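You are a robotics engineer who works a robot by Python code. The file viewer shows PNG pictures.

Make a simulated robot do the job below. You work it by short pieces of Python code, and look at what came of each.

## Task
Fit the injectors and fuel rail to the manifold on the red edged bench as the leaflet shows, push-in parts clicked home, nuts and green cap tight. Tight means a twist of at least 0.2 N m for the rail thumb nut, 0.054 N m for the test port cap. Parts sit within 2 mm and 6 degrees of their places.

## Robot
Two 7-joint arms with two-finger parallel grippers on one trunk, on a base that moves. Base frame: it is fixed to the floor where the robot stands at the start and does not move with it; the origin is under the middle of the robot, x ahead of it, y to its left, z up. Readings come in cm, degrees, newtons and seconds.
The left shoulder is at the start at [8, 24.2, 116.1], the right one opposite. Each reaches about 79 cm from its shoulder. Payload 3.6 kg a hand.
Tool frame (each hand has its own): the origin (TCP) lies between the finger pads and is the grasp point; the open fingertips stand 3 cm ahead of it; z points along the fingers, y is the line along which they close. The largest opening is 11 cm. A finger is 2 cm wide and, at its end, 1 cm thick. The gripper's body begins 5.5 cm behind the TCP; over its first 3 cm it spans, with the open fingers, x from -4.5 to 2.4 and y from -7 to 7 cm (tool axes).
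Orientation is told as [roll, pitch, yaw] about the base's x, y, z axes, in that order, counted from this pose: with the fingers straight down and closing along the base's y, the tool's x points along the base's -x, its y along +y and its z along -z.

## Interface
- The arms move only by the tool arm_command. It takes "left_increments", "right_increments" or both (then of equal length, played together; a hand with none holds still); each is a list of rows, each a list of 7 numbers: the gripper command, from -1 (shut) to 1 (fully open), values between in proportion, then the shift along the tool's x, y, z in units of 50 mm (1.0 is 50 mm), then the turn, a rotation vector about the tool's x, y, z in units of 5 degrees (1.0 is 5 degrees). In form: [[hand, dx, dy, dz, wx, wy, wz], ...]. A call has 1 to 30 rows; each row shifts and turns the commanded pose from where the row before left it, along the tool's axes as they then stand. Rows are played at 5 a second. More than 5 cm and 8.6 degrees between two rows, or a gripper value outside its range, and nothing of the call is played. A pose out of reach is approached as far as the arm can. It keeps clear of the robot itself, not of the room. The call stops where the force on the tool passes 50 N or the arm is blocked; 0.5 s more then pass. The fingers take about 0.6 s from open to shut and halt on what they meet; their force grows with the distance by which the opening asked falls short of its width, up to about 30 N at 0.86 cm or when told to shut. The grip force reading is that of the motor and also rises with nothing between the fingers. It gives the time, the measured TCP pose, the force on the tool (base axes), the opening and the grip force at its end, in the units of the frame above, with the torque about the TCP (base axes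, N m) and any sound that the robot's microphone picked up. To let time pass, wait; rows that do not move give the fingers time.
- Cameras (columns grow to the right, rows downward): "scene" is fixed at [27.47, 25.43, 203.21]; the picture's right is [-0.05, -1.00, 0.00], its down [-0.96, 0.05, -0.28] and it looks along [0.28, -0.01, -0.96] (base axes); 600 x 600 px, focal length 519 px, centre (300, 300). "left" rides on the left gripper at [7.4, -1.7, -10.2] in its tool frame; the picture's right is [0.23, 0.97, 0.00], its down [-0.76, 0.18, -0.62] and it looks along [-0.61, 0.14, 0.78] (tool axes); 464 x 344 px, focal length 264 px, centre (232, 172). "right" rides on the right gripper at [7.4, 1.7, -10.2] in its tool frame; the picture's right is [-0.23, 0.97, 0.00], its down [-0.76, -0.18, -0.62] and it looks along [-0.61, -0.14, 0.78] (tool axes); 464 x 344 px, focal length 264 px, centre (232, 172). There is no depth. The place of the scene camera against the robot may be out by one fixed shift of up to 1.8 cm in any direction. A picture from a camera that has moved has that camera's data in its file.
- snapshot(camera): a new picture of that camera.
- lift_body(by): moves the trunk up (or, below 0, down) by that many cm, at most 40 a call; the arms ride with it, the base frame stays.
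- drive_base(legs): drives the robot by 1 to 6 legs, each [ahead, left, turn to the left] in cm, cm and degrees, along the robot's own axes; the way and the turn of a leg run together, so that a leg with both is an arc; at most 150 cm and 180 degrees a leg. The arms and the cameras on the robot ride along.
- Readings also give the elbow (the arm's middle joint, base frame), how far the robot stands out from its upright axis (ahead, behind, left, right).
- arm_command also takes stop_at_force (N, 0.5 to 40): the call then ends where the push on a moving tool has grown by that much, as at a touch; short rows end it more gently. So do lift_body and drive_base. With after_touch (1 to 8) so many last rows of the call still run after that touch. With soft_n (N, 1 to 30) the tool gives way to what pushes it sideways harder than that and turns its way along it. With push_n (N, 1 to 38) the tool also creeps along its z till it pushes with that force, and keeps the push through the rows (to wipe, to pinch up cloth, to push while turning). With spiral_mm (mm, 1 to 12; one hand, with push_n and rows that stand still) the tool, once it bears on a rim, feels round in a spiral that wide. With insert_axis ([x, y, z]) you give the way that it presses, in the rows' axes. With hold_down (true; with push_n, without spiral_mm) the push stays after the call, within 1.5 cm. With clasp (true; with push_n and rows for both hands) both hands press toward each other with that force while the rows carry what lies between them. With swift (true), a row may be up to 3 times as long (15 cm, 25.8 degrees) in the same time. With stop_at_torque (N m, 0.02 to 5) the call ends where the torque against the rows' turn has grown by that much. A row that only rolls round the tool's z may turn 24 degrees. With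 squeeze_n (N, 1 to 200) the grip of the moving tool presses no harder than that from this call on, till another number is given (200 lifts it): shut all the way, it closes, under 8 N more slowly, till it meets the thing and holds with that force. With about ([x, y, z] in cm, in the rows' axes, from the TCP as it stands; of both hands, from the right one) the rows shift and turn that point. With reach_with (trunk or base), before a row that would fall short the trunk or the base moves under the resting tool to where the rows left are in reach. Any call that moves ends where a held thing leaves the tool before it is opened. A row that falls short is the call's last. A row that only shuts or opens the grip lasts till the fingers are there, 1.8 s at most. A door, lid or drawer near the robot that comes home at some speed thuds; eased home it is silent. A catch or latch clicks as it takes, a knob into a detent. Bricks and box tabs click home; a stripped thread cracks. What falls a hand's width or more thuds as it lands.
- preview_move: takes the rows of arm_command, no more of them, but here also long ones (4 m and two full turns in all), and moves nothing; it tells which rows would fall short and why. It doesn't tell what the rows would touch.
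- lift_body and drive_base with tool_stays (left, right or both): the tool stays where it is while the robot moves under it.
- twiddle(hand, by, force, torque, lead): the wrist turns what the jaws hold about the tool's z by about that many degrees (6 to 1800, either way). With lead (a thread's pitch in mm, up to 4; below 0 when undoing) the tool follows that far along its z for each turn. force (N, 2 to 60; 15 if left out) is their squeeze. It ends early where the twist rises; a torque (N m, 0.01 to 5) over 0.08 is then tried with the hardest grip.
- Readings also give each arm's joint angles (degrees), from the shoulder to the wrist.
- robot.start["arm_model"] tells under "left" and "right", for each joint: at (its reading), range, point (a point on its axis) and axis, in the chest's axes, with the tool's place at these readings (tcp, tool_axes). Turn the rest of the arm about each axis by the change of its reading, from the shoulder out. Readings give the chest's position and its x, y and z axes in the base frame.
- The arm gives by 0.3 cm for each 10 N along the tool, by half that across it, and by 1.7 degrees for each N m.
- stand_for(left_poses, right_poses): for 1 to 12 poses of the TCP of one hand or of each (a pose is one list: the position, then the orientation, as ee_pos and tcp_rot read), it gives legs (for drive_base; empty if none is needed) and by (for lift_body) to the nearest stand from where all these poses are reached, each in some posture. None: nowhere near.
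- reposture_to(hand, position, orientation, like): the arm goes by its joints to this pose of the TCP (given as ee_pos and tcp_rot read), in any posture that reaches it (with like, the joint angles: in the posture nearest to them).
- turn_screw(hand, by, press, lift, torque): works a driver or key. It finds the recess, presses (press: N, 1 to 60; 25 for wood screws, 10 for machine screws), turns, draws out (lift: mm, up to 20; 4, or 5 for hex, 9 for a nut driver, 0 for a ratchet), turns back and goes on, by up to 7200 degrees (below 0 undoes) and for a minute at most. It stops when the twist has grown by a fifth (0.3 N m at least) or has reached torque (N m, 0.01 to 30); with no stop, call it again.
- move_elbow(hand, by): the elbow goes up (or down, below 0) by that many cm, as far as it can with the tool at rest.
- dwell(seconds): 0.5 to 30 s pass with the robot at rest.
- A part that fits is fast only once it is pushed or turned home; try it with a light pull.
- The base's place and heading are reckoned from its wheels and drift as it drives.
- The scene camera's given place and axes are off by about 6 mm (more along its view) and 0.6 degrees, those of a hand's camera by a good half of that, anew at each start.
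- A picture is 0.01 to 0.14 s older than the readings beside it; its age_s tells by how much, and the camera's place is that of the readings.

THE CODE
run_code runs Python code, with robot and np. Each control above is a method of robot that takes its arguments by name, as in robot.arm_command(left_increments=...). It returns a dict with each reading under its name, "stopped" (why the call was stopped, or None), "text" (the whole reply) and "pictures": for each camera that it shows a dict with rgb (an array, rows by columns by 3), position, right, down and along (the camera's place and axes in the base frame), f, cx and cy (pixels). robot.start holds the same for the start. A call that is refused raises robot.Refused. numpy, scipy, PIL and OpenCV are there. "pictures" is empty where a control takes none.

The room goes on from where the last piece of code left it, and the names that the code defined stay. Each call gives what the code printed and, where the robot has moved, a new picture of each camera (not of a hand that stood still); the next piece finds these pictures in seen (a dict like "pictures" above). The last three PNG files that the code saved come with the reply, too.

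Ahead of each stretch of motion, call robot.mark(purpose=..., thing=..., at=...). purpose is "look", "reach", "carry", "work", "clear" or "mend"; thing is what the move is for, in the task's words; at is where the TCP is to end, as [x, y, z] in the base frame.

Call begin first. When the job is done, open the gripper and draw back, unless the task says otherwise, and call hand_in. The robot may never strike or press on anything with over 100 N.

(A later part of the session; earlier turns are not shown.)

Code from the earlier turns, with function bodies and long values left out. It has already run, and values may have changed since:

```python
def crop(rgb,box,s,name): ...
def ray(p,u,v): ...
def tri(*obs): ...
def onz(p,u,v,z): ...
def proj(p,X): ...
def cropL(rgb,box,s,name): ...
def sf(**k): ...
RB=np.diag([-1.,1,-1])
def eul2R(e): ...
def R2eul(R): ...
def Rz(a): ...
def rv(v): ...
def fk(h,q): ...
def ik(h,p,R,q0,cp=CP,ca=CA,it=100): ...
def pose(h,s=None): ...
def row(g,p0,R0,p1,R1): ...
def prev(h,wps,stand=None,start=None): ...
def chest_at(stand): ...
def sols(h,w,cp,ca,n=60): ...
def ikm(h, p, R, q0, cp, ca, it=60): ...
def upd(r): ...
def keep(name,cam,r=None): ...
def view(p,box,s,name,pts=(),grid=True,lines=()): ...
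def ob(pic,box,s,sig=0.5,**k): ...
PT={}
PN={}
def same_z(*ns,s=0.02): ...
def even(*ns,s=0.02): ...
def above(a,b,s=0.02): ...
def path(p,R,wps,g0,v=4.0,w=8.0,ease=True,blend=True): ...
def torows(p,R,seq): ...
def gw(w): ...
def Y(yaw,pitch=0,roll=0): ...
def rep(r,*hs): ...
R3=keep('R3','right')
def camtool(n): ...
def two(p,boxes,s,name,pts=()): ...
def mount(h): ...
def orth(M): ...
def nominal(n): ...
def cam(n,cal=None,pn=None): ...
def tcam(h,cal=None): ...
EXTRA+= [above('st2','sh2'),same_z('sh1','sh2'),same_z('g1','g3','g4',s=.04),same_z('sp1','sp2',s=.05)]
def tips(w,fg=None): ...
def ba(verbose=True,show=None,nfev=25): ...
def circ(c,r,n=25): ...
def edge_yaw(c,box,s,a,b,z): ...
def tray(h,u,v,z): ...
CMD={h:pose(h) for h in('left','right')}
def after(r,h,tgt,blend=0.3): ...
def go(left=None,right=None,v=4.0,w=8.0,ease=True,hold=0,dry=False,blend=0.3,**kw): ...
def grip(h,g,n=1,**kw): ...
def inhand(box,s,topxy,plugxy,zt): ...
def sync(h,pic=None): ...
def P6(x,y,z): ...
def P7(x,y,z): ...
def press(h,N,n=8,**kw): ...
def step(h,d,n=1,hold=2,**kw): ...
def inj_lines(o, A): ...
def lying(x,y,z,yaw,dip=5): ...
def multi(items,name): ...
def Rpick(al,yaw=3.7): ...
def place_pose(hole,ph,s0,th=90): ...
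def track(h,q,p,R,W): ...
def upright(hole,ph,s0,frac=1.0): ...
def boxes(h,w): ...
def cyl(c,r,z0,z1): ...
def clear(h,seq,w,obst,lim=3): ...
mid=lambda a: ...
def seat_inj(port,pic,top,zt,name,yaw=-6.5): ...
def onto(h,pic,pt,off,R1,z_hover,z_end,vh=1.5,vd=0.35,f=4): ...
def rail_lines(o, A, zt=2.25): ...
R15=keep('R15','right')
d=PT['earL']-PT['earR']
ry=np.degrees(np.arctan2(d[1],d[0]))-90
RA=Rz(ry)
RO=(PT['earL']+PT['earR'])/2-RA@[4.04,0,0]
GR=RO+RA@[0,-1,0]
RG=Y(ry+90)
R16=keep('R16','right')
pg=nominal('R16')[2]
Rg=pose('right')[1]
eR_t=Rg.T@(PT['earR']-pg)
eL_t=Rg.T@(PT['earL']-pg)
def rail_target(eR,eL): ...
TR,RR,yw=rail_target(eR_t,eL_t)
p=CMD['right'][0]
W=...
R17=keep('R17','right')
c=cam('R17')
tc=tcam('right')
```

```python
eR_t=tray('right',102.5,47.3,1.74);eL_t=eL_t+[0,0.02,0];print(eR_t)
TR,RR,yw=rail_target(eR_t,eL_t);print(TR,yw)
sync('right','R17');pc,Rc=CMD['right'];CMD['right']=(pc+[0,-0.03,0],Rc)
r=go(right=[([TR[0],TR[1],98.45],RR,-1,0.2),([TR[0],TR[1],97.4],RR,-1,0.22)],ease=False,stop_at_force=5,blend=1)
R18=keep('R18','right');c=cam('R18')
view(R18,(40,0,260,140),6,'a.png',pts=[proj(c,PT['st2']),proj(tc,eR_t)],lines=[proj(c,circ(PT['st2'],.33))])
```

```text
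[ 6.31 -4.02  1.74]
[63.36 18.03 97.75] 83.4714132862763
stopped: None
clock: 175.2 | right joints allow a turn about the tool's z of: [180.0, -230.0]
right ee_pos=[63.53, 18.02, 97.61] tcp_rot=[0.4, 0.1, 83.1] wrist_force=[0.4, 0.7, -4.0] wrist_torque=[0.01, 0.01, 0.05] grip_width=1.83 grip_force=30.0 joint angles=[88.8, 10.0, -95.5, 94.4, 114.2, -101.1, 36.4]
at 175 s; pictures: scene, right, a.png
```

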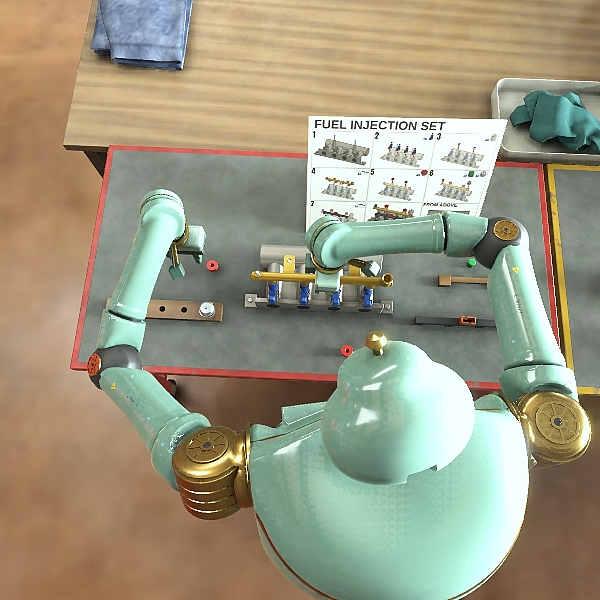

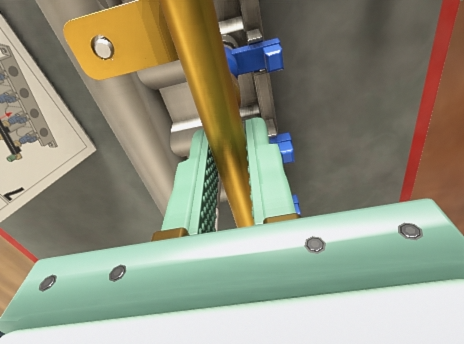

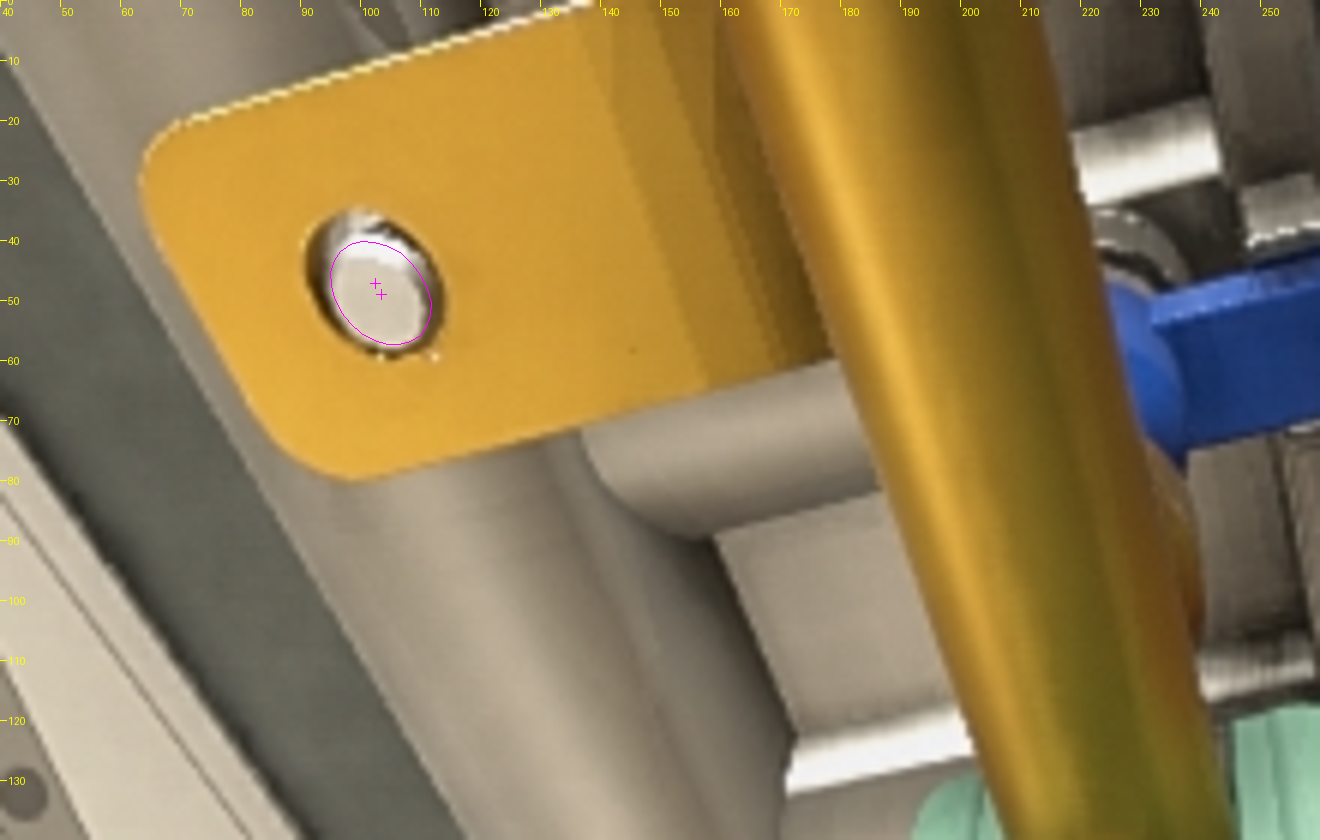

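```python
sync('right');pc,Rc=CMD['right']
r=go(right=[(pc+[-0.04,0,-1.35],Rc,-1,0.25)],ease=False,stop_at_force=7,blend=1)
robot.mark(purpose='work',thing='press fuel rail home',at=[63.4,18.0,96.4])
r=press('right',24,9)
R19=keep('R19','right');c=cam('R19')
view(R19,(40,0,340,200),4.4,'a.png',pts=[proj(c,PT['st2']),proj(tc,eR_t)],lines=[proj(c,circ(PT['st2'],.33))])
```

```text
stopped: None
clock: 176.7 | right joints allow a turn about the tool's z of: [180.0, -220.0]
right ee_pos=[63.31, 17.96, 96.45] tcp_rot=[0.0, 0.1, 83.4] wrist_force=[1.7, -0.6, 1.1] wrist_torque=[-0.02, -0.06, 0.08] grip_width=1.83 grip_force=29.4 joint angles=[87.4, 9.7, -96.1, 94.0, 112.1, -100.2, 36.1]
stopped: None
clock: 178.7 | right joints allow a turn about the tool's z of: [170.0, -220.0]
right ee_pos=[63.31, 17.96, 96.43] tcp_rot=[0.0, -0.1, 83.3] wrist_force=[1.0, -0.4, 20.3] wrist_torque=[-0.03, -0.04, 0.03] grip_width=1.83 grip_force=30.1 joint angles=[87.2, 9.9, -96.0, 93.9, 111.8, -100.0, 35.8]
at 179 s; pictures: scene, right, a.png
```

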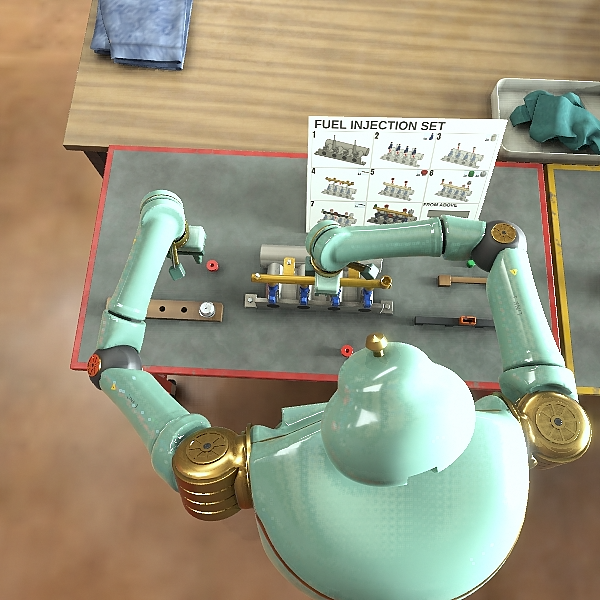

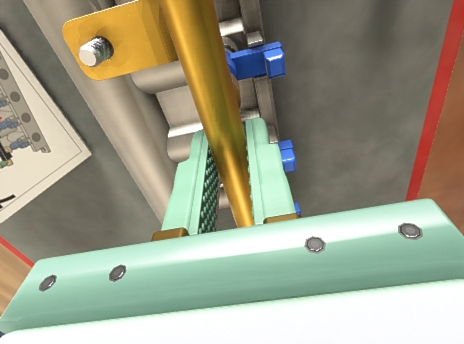

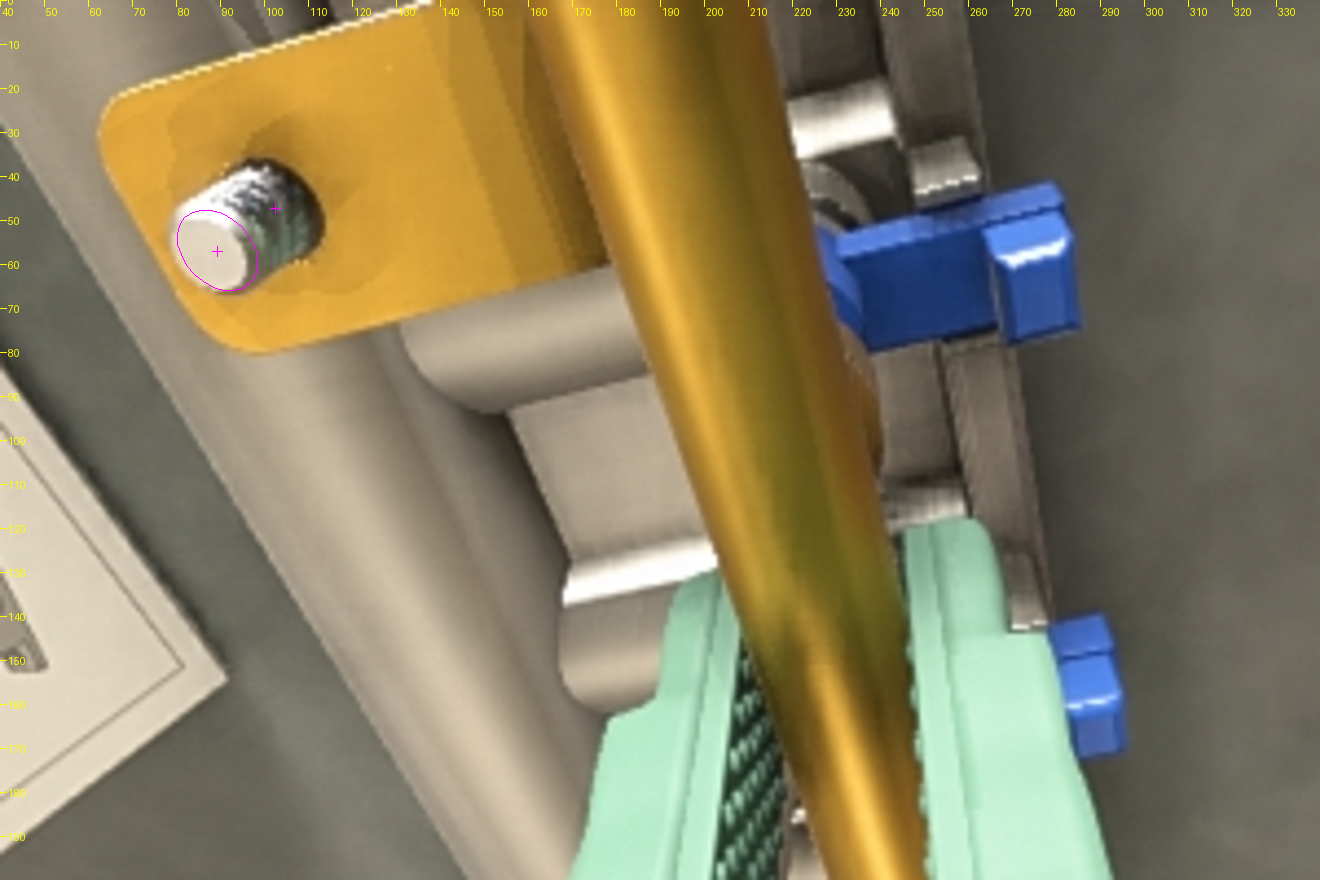

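```python
r=press('right',36,9)
R20=keep('R20','right');c=cam('R20')
view(R20,(40,0,340,200),4.4,'a.png',pts=[proj(c,PT['st2']),proj(tc,eR_t)],lines=[proj(c,circ(PT['st2'],.33))])
```

```text
stopped: None
clock: 180.8 | right joints allow a turn about the tool's z of: [170.0, -210.0]
right ee_pos=[63.4, 18.12, 94.82] tcp_rot=[0.0, -0.1, 83.3] wrist_force=[0.5, -0.6, 21.6] wrist_torque=[0.06, 0.0, 0.04] grip_width=1.86 grip_force=29.8 joint angles=[85.4, 9.5, -96.5, 92.9, 109.5, -98.8, 34.9]
at 181 s; pictures: scene, right, a.png
```

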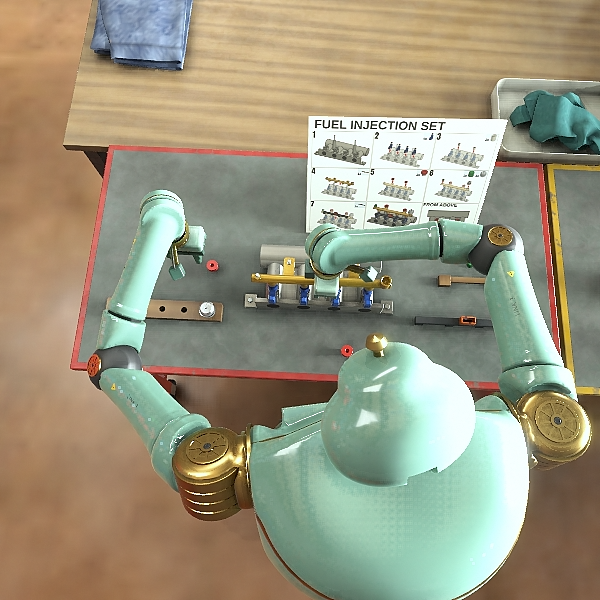

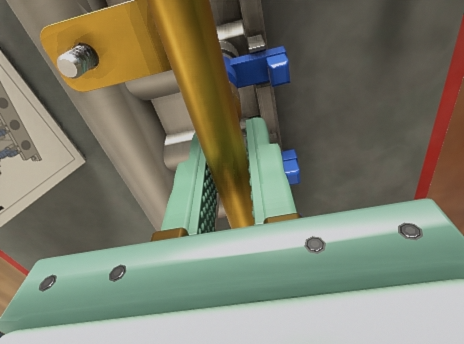

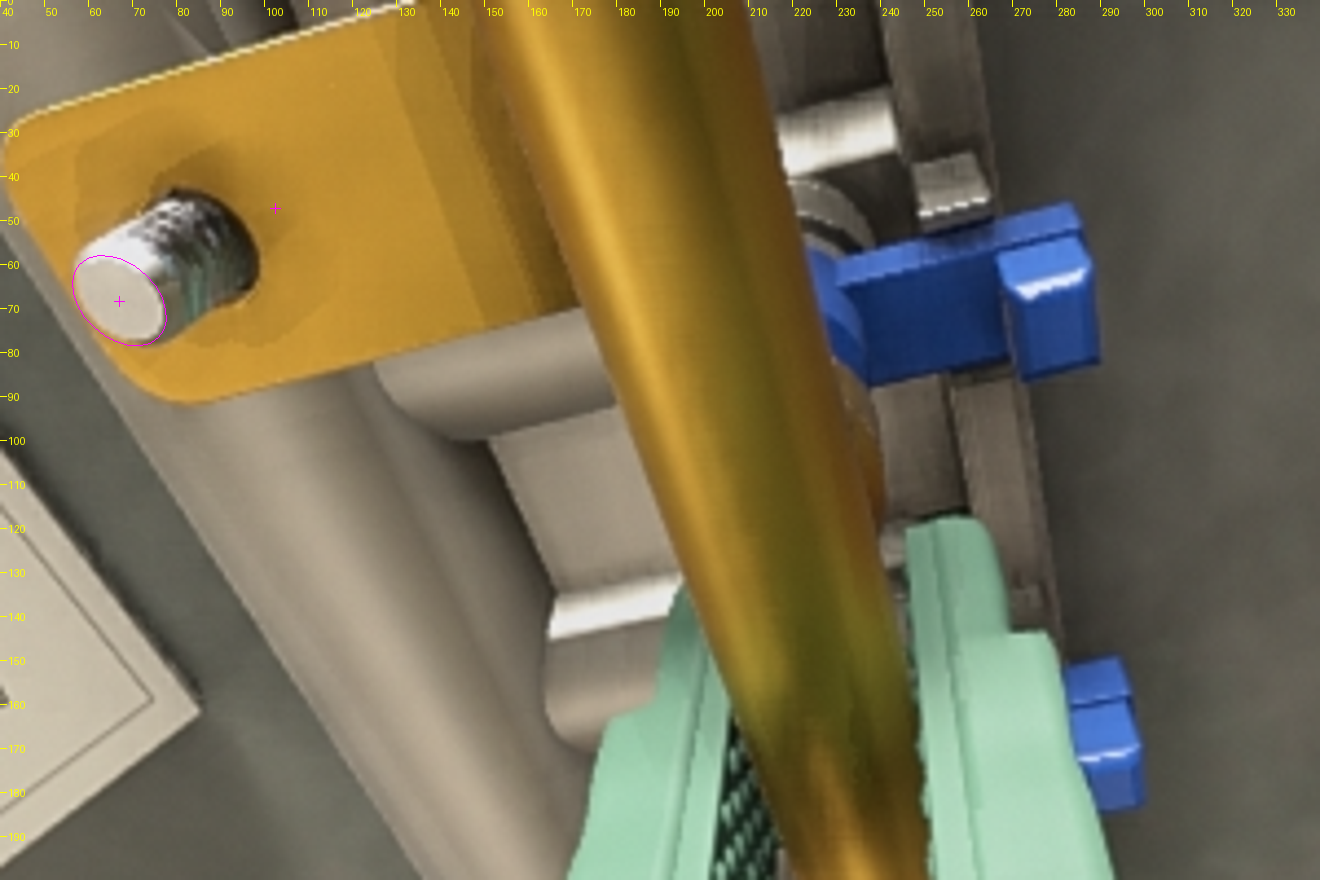

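```python
robot.mark(purpose='work',thing='light pull on fuel rail',at=[63.4,18.1,95.0])
r=step('right',[0,0,-1.25],n=3,hold=3)
R21=keep('R21','right');c=cam('R21')
view(R21,(40,0,340,200),4.4,'a.png',pts=[proj(c,PT['st2'])],lines=[proj(c,circ(PT['st2'],.33))])
```

```text
stopped: None
clock: 182.1 | right joints allow a turn about the tool's z of: [170.0, -230.0]
right ee_pos=[63.41, 18.08, 94.84] tcp_rot=[0.1, -0.1, 83.3] wrist_force=[2.4, 4.3, -4.2] wrist_torque=[0.09, -0.04, 0.0] grip_width=1.81 grip_force=29.9 joint angles=[85.6, 9.8, -96.6, 93.3, 109.9, -98.9, 35.0]
at 182 s; pictures: scene, a.png
```

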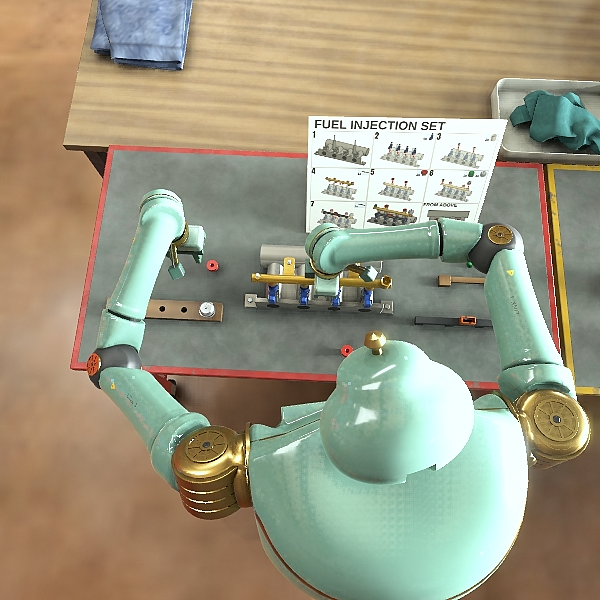

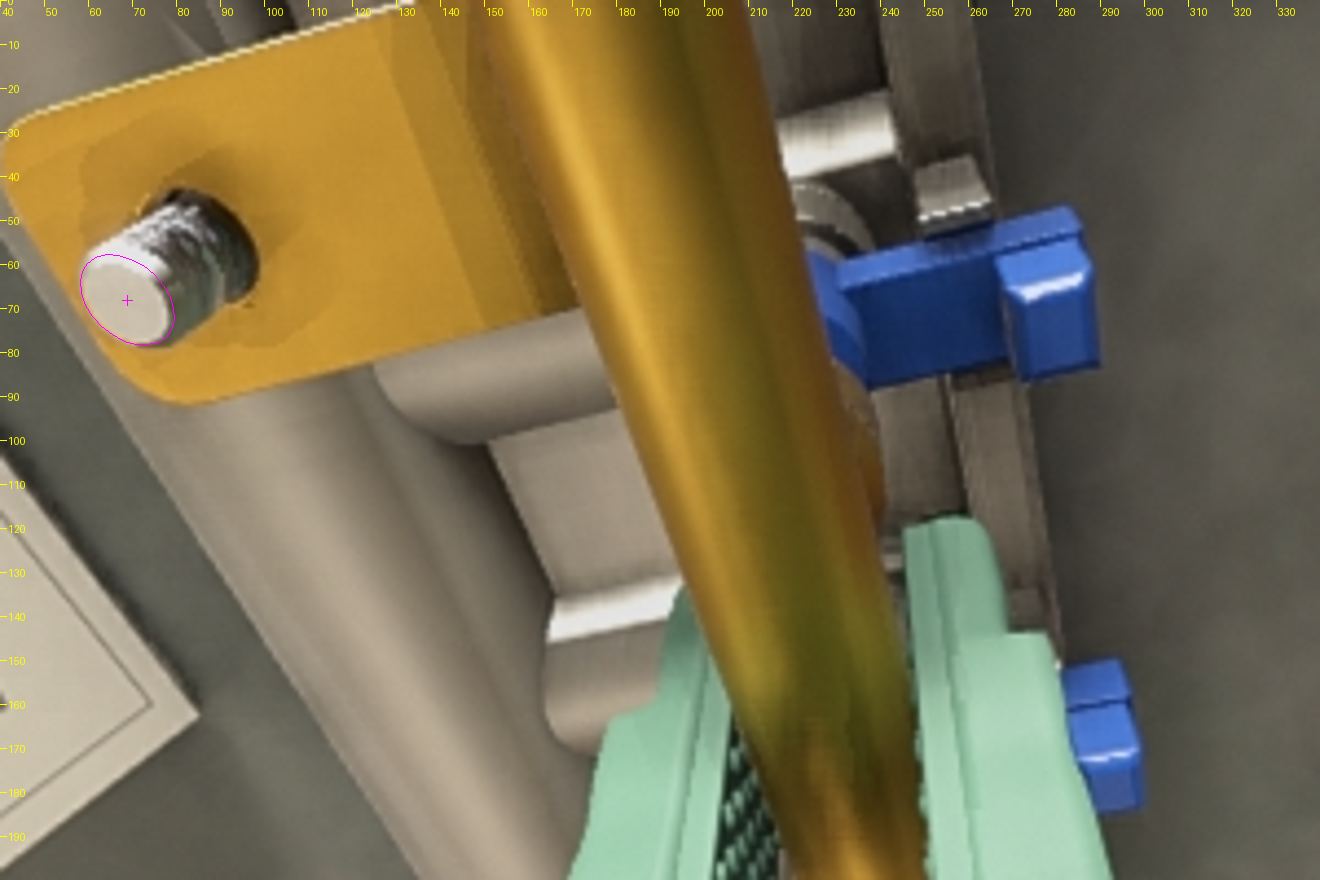

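```python
r=step('right',[0,0,-0.25],n=2,hold=3)
R22=keep('R22','right');c=cam('R22')
view(R22,(40,0,340,200),4.4,'a.png',pts=[proj(c,PT['st2'])],lines=[proj(c,circ(PT['st2'],.33))])
```

```text
stopped: None
clock: 183.2 | right joints allow a turn about the tool's z of: [170.0, -230.0]
right ee_pos=[63.42, 18.03, 95.02] tcp_rot=[0.3, 0.2, 83.3] wrist_force=[2.5, 3.2, -5.2] wrist_torque=[0.01, -0.07, 0.05] grip_width=1.81 grip_force=30.2 joint angles=[85.9, 9.6, -96.6, 93.2, 110.4, -99.1, 35.2]
at 183 s; pictures: scene, a.png
```

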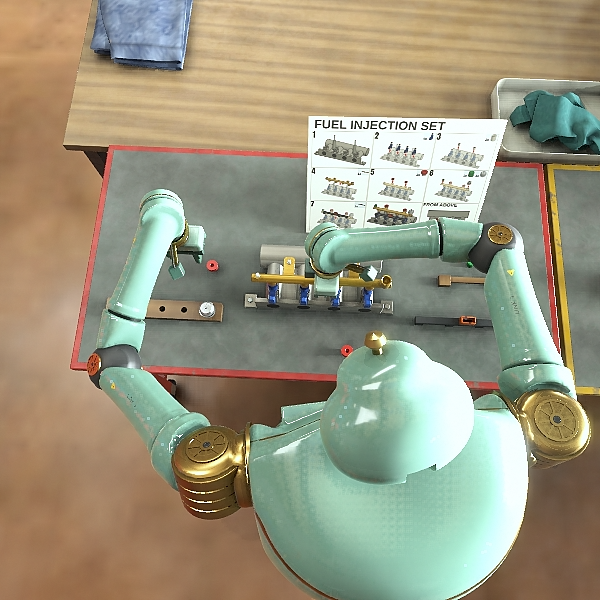

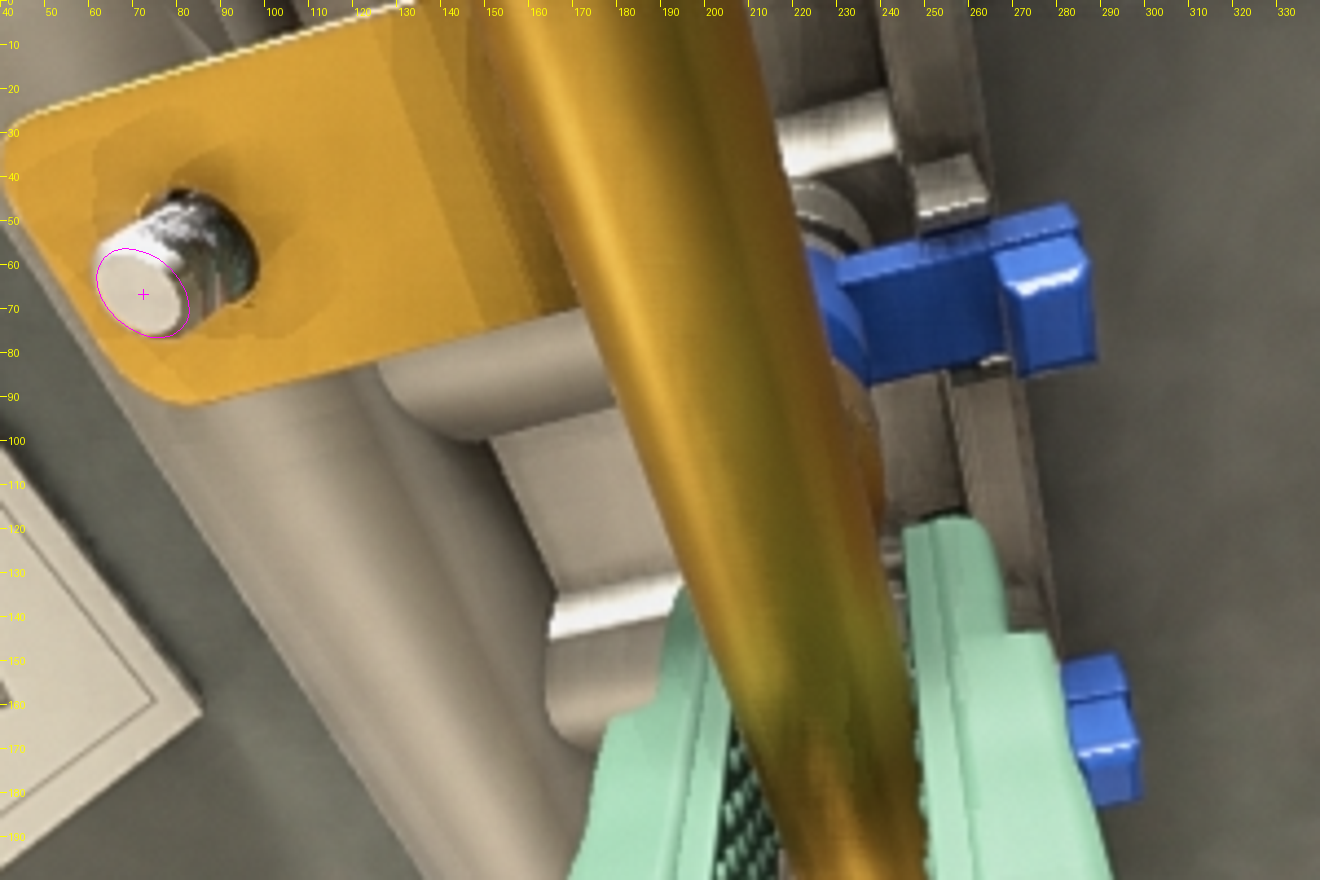

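```python
robot.mark(purpose='work',thing='press fuel rail home with the fingertips',at=[63.5,18.95,99.0])
r=step('right',[0,0,0.35],n=1,hold=0)
r=grip('right',gw(3.0))
sync('right');pc,Rc=CMD['right'];M=(PT['p2']+PT['p3'])/2
r=go(right=[([pc[0],pc[1]+0.3,99.2],RR,gw(3.0),1.8),([M[0],M[1],99.7],RR,-1,0.6)],hold=2,blend=1)
r=go(right=[([M[0],M[1],98.7],RR,-1,0.3)],ease=False,stop_at_force=5,blend=1)
r=press('right',38,10)
R23=keep('R23','right');c=cam('R23')
view(R23,(40,0,340,200),4.4,'a.png',pts=[proj(c,PT['st2'])],lines=[proj(c,circ(PT['st2'],.33))])
```

```text
stopped: None
clock: 183.9 | right joints allow a turn about the tool's z of: [170.0, -230.0]
right ee_pos=[63.39, 18.08, 94.92] tcp_rot=[0.2, 0.1, 83.3] wrist_force=[1.3, 3.2, -2.3] wrist_torque=[0.01, -0.06, 0.03] grip_width=1.81 grip_force=30.1 joint angles=[85.6, 9.6, -96.6, 93.1, 109.9, -98.9, 35.0]
stopped: None
clock: 184.8 | right joints allow a turn about the tool's z of: [170.0, -230.0]
right ee_pos=[63.43, 18.1, 94.96] tcp_rot=[0.2, 0.1, 83.3] wrist_force=[0.4, 0.6, 0.3] wrist_torque=[0.02, 0.02, 0.02] grip_width=3.05 grip_force=0.0 joint angles=[85.7, 9.6, -96.6, 93.1, 110.0, -98.9, 35.1]
stopped: None
clock: 186.3 | right joints allow a turn about the tool's z of: [180.0, -230.0]
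right ee_pos=[63.23, 18.78, 99.57] tcp_rot=[0.1, -0.2, 83.7] wrist_force=[0.2, -0.5, 0.2] wrist_torque=[-0.01, 0.02, -0.01] grip_width=0.0 grip_force=21.3 joint angles=[91.5, 8.9, -95.0, 94.5, 117.0, -101.9, 37.2]
stopped: stopped in row 4 (right hand): the force on the tool changed by as much as was asked; the commanded pose now lies on the row's line, as far along as the tool got
clock: 187.8 | right joints allow a turn about the tool's z of: [180.0, -230.0] | stopped in row 4 (right hand): the force on the tool changed by as much as was asked; the commanded pose now lies on the row's line, as far along as the tool got
right ee_pos=[63.45, 19.04, 99.12] tcp_rot=[0.1, -0.2, 83.7] wrist_force=[0.3, -0.6, 1.6] wrist_torque=[-0.02, -0.01, -0.02] grip_width=0.0 grip_force=21.0 joint angles=[90.9, 8.4, -95.2, 93.3, 116.4, -101.6, 36.5]
stopped: None
clock: 189.9 | right joints allow a turn about the tool's z of: [180.0, -220.0]
right ee_pos=[63.41, 19.06, 99.08] tcp_rot=[-0.6, 0.0, 83.6] wrist_force=[-1.7, -2.1, 38.5] wrist_torque=[0.14, 0.04, 0.03] grip_width=0.0 grip_force=20.9 joint angles=[90.8, 8.1, -95.4, 93.0, 115.8, -101.6, 36.5]
at 190 s; pictures: scene, right, a.png
```

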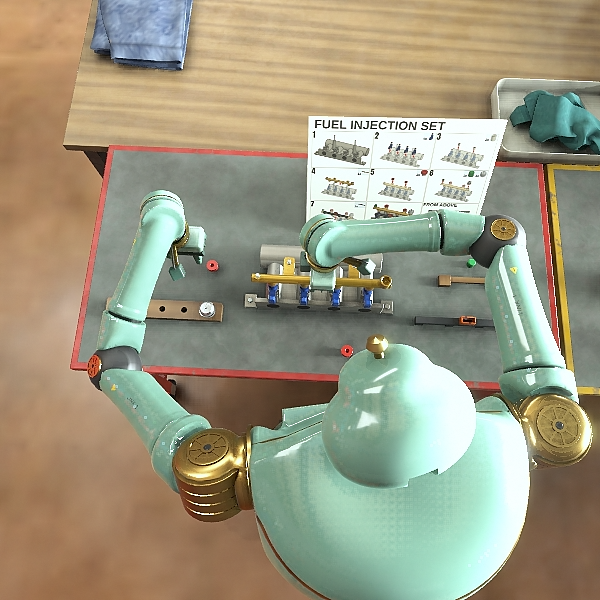

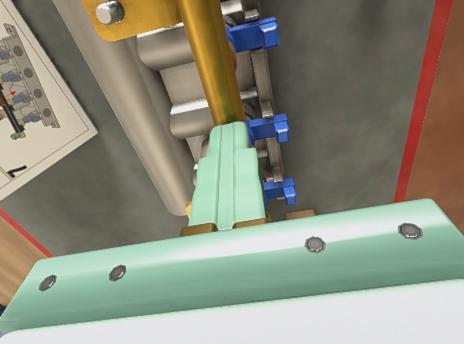

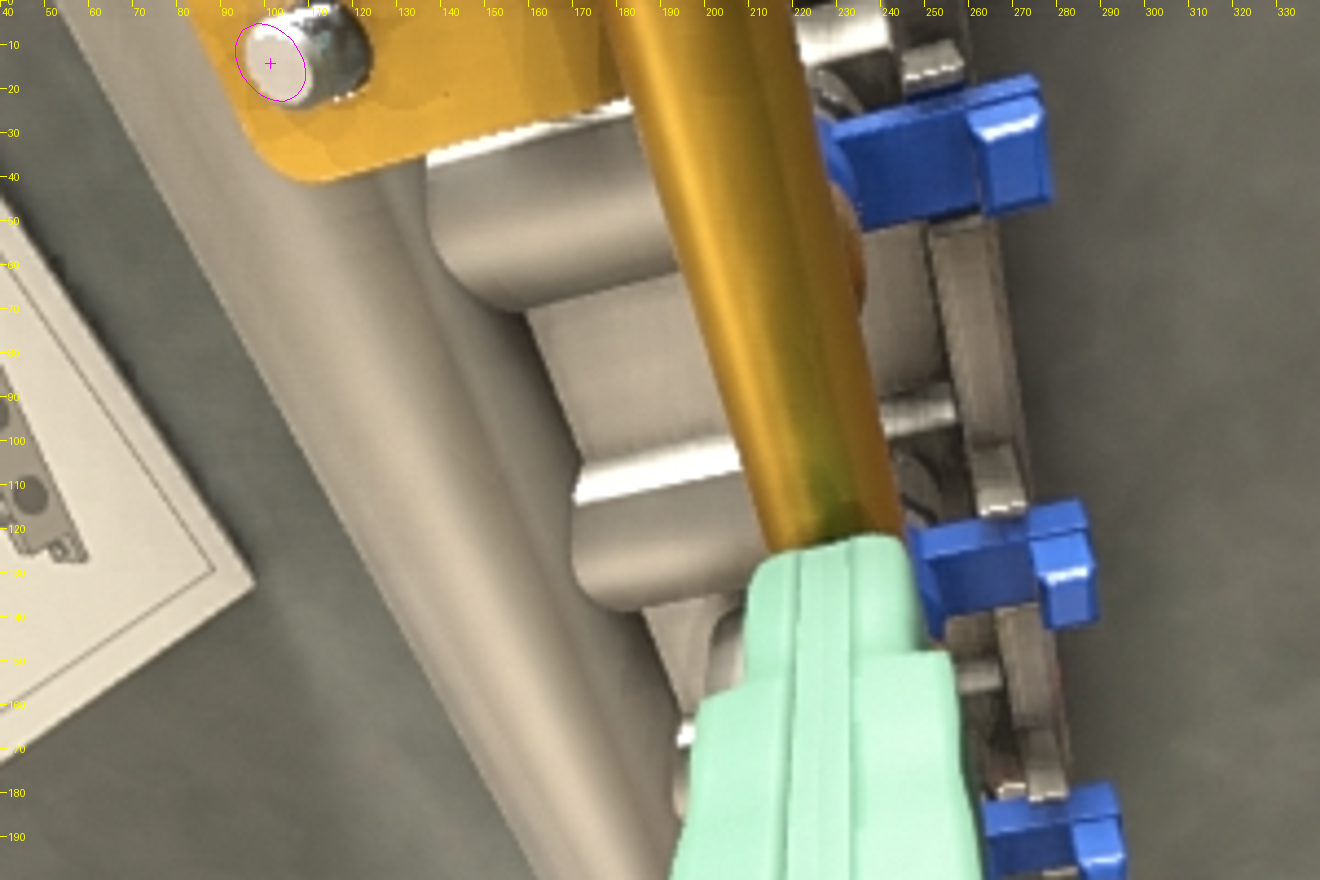

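```python
r=step('right',[0,0,0.3],n=2,hold=3)
```

```text
stopped: None
clock: 191.0 | right joints allow a turn about the tool's z of: [180.0, -220.0]
right ee_pos=[63.4, 19.06, 99.07] tcp_rot=[-0.8, 0.0, 83.7] wrist_force=[0.9, -5.3, 43.5] wrist_torque=[0.06, -0.04, 0.02] grip_width=0.0 grip_force=21.1 joint angles=[90.8, 8.1, -95.4, 93.2, 115.5, -101.6, 36.7]
at 191 s; pictures: scene
```

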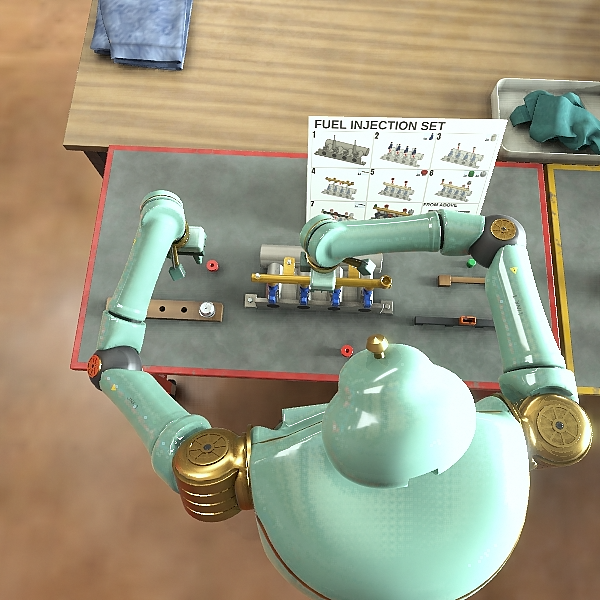

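```python
robot.mark(purpose='clear',thing='fuel rail',at=[63.4,19,101])
pc,Rc=pose('right');CMD['right']=(pc+[0,0.1,-1.9],RR)
r=go(right=[([63.3,19,101.5],RR,gw(2.5))],v=1.5,blend=1)
R24=keep('R24','right')
nA=PT['nutA'].copy()
robot.mark(purpose='reach',thing='near red nut',at=[*nA[:2].round(2).tolist(),86])
W=[([55,16,100],Y(83),gw(4.2)),([51,14,93],Y(83),gw(4.4),2.5),(np.r_[nA[:2],88.8],Y(83),gw(4.4),1.5)]
go(right=W,v=3,dry=True)
r=go(right=W,v=3,blend=1)
R25=keep('R25','right')
def nut_lines(t): return [circ(t,1.32),circ(t-[0,0,1.05],1.32),circ(t,.38),circ(t-[0,0,2.15],.75)]
multi([('R25',(170,60,300,175),6,[nA],nut_lines(nA)),('L21',(140,40,230,130),6,[],nut_lines(PT['nutB2']))],'a.png')
c=cam('R24');view(R24,(40,0,340,220),4.2,'b.png',pts=[proj(c,PT[n]) for n in('st1','st2')])
```

```text
stopped: None
clock: 192.4 | right joints allow a turn about the tool's z of: [180.0, -240.0]
right ee_pos=[63.4, 18.92, 101.52] tcp_rot=[-0.2, 0.4, 83.7] wrist_force=[-0.2, 0.0, -0.1] wrist_torque=[0.0, 0.0, 0.03] grip_width=2.49 grip_force=0.1 joint angles=[94.5, 8.4, -94.8, 94.6, 120.2, -103.1, 38.1]
11 every row is in reach
stopped: None
clock: 195.0 | right joints allow a turn about the tool's z of: [110.0, -230.0]
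right ee_pos=[49.95, 13.49, 88.71] tcp_rot=[0.0, -0.2, 82.7] wrist_force=[-0.2, -0.2, 0.3] wrist_torque=[0.0, -0.01, 0.0] grip_width=4.39 grip_force=0.1 joint angles=[80.0, 14.9, -109.0, 119.8, 92.7, -93.7, 58.7]
at 195 s; pictures: scene, right, a.png, b.png
```

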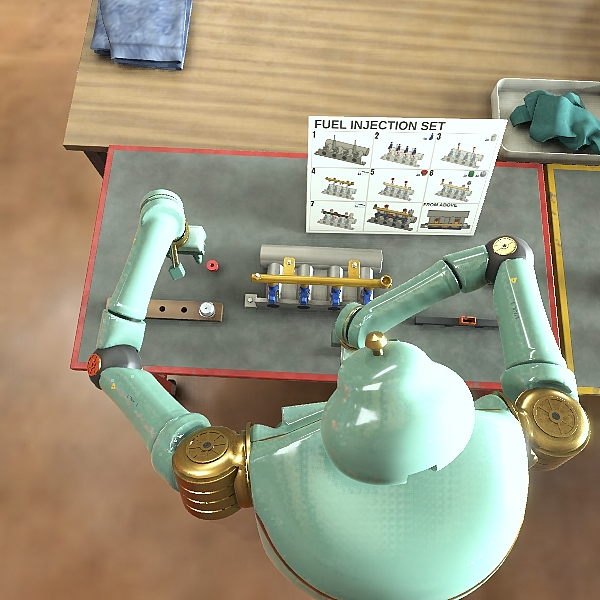

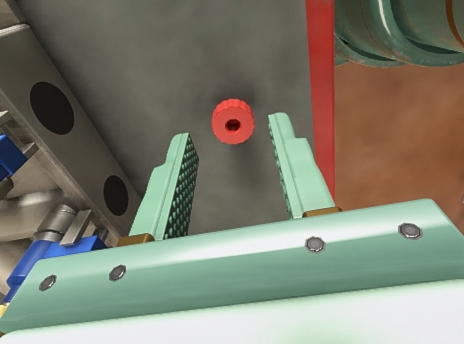

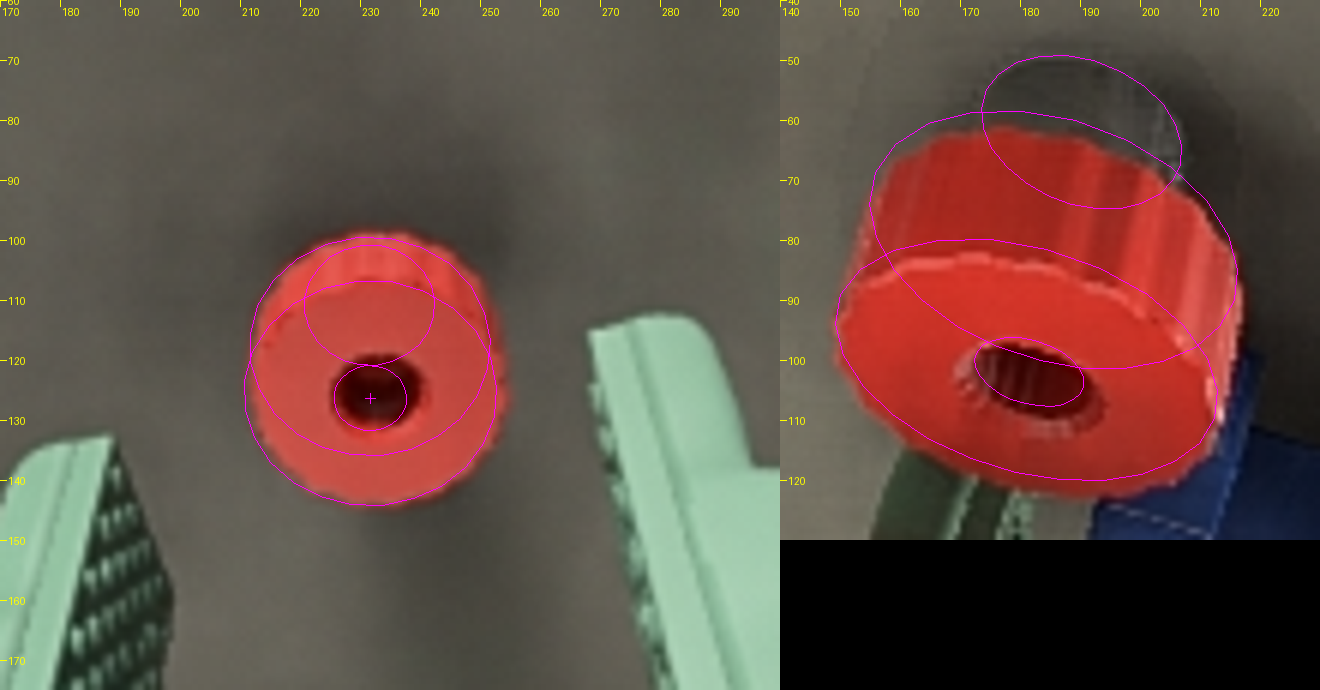

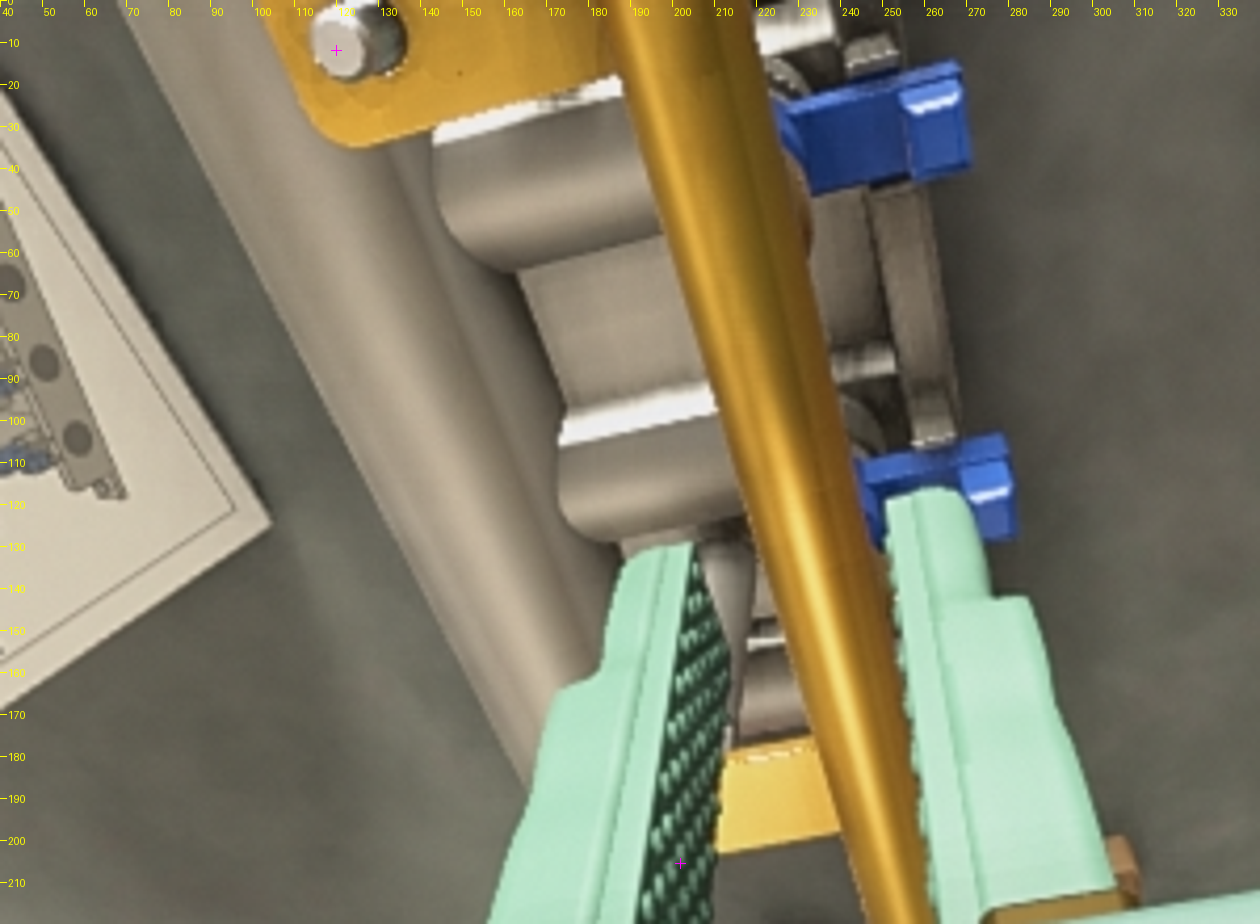

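```python
ob('R25',(170,60),6,nutA=(379,395));ob('L21',(140,40),6,nutB2=(1030-780,387))
ba(show=['nutA','nutB2','st2'])
nA=PT['nutA'].copy();sync('right','R25');R1=Y(83)
r=go(right=[(np.r_[nA[:2],87.5],R1,gw(4.2)),(np.r_[nA[:2],86.05],R1,gw(3.9))],v=1.0,blend=0.5)
r=grip('right',-1);zg=pose('right')[0][2];zb=zg-82.07;zt=zg-nA[2]
S2=PT['st2'].copy()
robot.mark(purpose='carry',thing='red nut to the right stud',at=[*S2[:2].round(2).tolist(),round(96+zb,2)])
W=[(np.r_[nA[:2],89],R1,-1,1.5),([52,13,98],R1,-1,2.5),([57,12.3,102],R1,-1,2.5),([S2[0]-1,S2[1],102],R1,-1,2.5),([S2[0],S2[1],96.05+zb+0.8],R1,-1,1)]
r=go(right=W,v=3,blend=1)
R26=keep('R26','right');c=cam('R26');print(nominal('R26')[2],zb,zt)
view(R26,(170,50,300,185),7,'a.png',pts=[proj(c,PT['st2']),proj(c,[*S2[:2],94.69])],lines=[proj(c,circ([*S2[:2],94.69],.45))]+[proj(tc,l) for l in (circ([0,0,zt],1.32),circ([0,0,zb],.75))])
```

```text
left [-0.21 -0.21 -0.33  0.02  0.17 -0.06] [0.02 0.07 0.07 0.08 0.06 0.05]
right [ 0.04 -0.35 -0.19  0.12 -0.01  0.36] [0.02 0.07 0.07 0.08 0.07 0.06]
fing [-0.018, -0.005, 0.016] [0.01 0.1  0.  ] chi2 217.3 381
nutA [49.79 13.53 84.23] [0.05 0.05 0.11]
nutB2 [73.05 44.28 84.2 ] [0.04 0.03 0.08]
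st2 [66.63 11.31 96.05] [0.04 0.02 0.1 ]
stopped: None
clock: 196.1 | right joints allow a turn about the tool's z of: [110.0, -220.0]
right ee_pos=[49.88, 13.58, 86.02] tcp_rot=[0.0, -0.2, 83.1] wrist_force=[0.6, -0.2, 0.3] wrist_torque=[-0.01, -0.03, 0.02] grip_width=3.93 grip_force=0.0 joint angles=[76.4, 14.5, -110.5, 116.4, 88.4, -92.0, 56.2]
stopped: None
clock: 196.7 | right joints allow a turn about the tool's z of: [110.0, -220.0]
right ee_pos=[49.85, 13.51, 86.04] tcp_rot=[-0.1, -0.1, 83.3] wrist_force=[1.1, 0.2, 0.3] wrist_torque=[-0.01, 0.03, 0.04] grip_width=2.59 grip_force=29.8 joint angles=[76.4, 14.4, -110.5, 116.5, 88.5, -92.0, 56.4]
stopped: None
clock: 200.1 | right joints allow a turn about the tool's z of: [180.0, -230.0]
right ee_pos=[66.67, 11.44, 100.74] tcp_rot=[-0.1, -0.1, 83.3] wrist_force=[-0.2, -0.2, 0.4] wrist_torque=[0.0, 0.01, 0.0] grip_width=2.59 grip_force=30.0 joint angles=[93.9, 21.1, -95.1, 98.8, 118.8, -101.6, 29.5]
[ 66.71  11.45 100.73] 3.970000000000013 1.8109404403353722
at 200 s; pictures: scene, right, a.png
```

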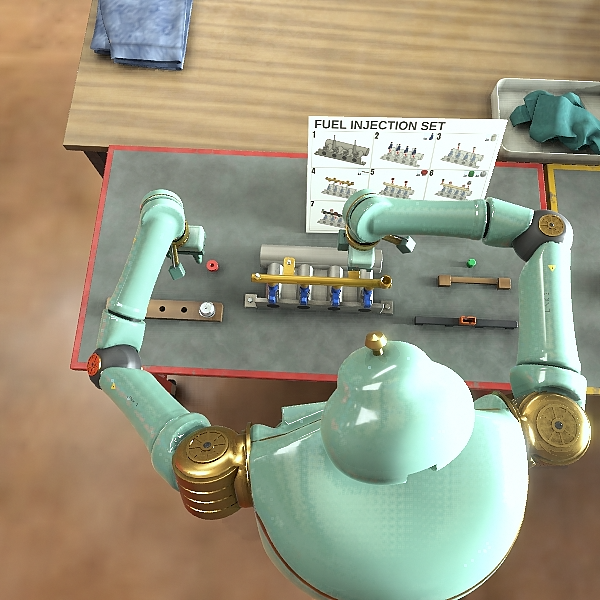

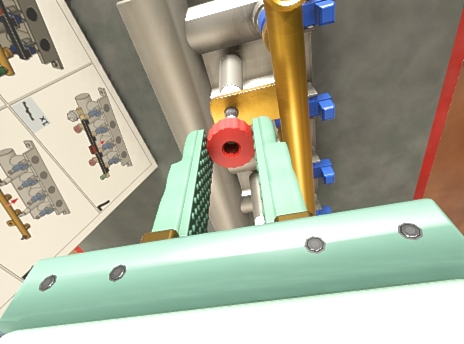

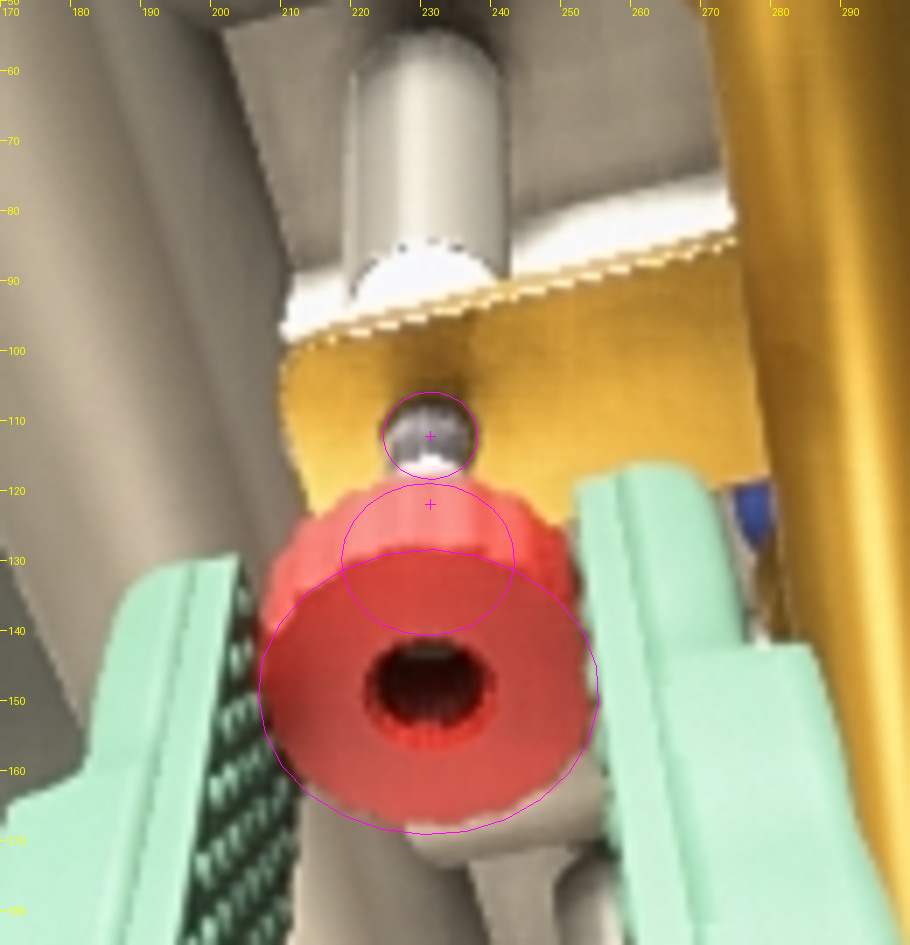

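```python
sync('right','R26');pc,Rc=CMD['right'];T=pc[:2]+[-0.05,-0.08]
r=go(right=[([T[0],T[1],96.05+zb+0.25],R1,-1,0.2),([T[0],T[1],94.69+zb-0.1],R1,-1,0.2)],ease=False,stop_at_force=3,blend=1)
print('nut bottom',pose('right')[0][2]-zb)
R27=keep('R27','right');c=cam('R27')
view(R27,(170,50,300,185),7,'a.png',pts=[proj(c,PT['st2']),proj(c,[*S2[:2],94.69])],lines=[proj(c,circ([*S2[:2],94.69],.45))]+[proj(tc,l) for l in (circ([0.04,0,zt],1.32),circ([0.04,0,zb],.75))])
```

```text
stopped: stopped in row 6 (right hand): the force on the tool changed by as much as was asked; the commanded pose now lies on the row's line, as far along as the tool got
clock: 201.8 | right joints allow a turn about the tool's z of: [180.0, -230.0] | stopped in row 6 (right hand): the force on the tool changed by as much as was asked; the commanded pose now lies on the row's line, as far along as the tool got
right ee_pos=[66.46, 11.42, 100.06] tcp_rot=[0.0, -0.2, 82.6] wrist_force=[0.7, 0.1, -0.2] wrist_torque=[0.03, 0.0, -0.01] grip_width=2.59 grip_force=29.8 joint angles=[93.2, 21.2, -95.5, 99.1, 117.7, -100.9, 30.0]
nut bottom 96.08999999999999
at 202 s; pictures: scene, right, a.png
```

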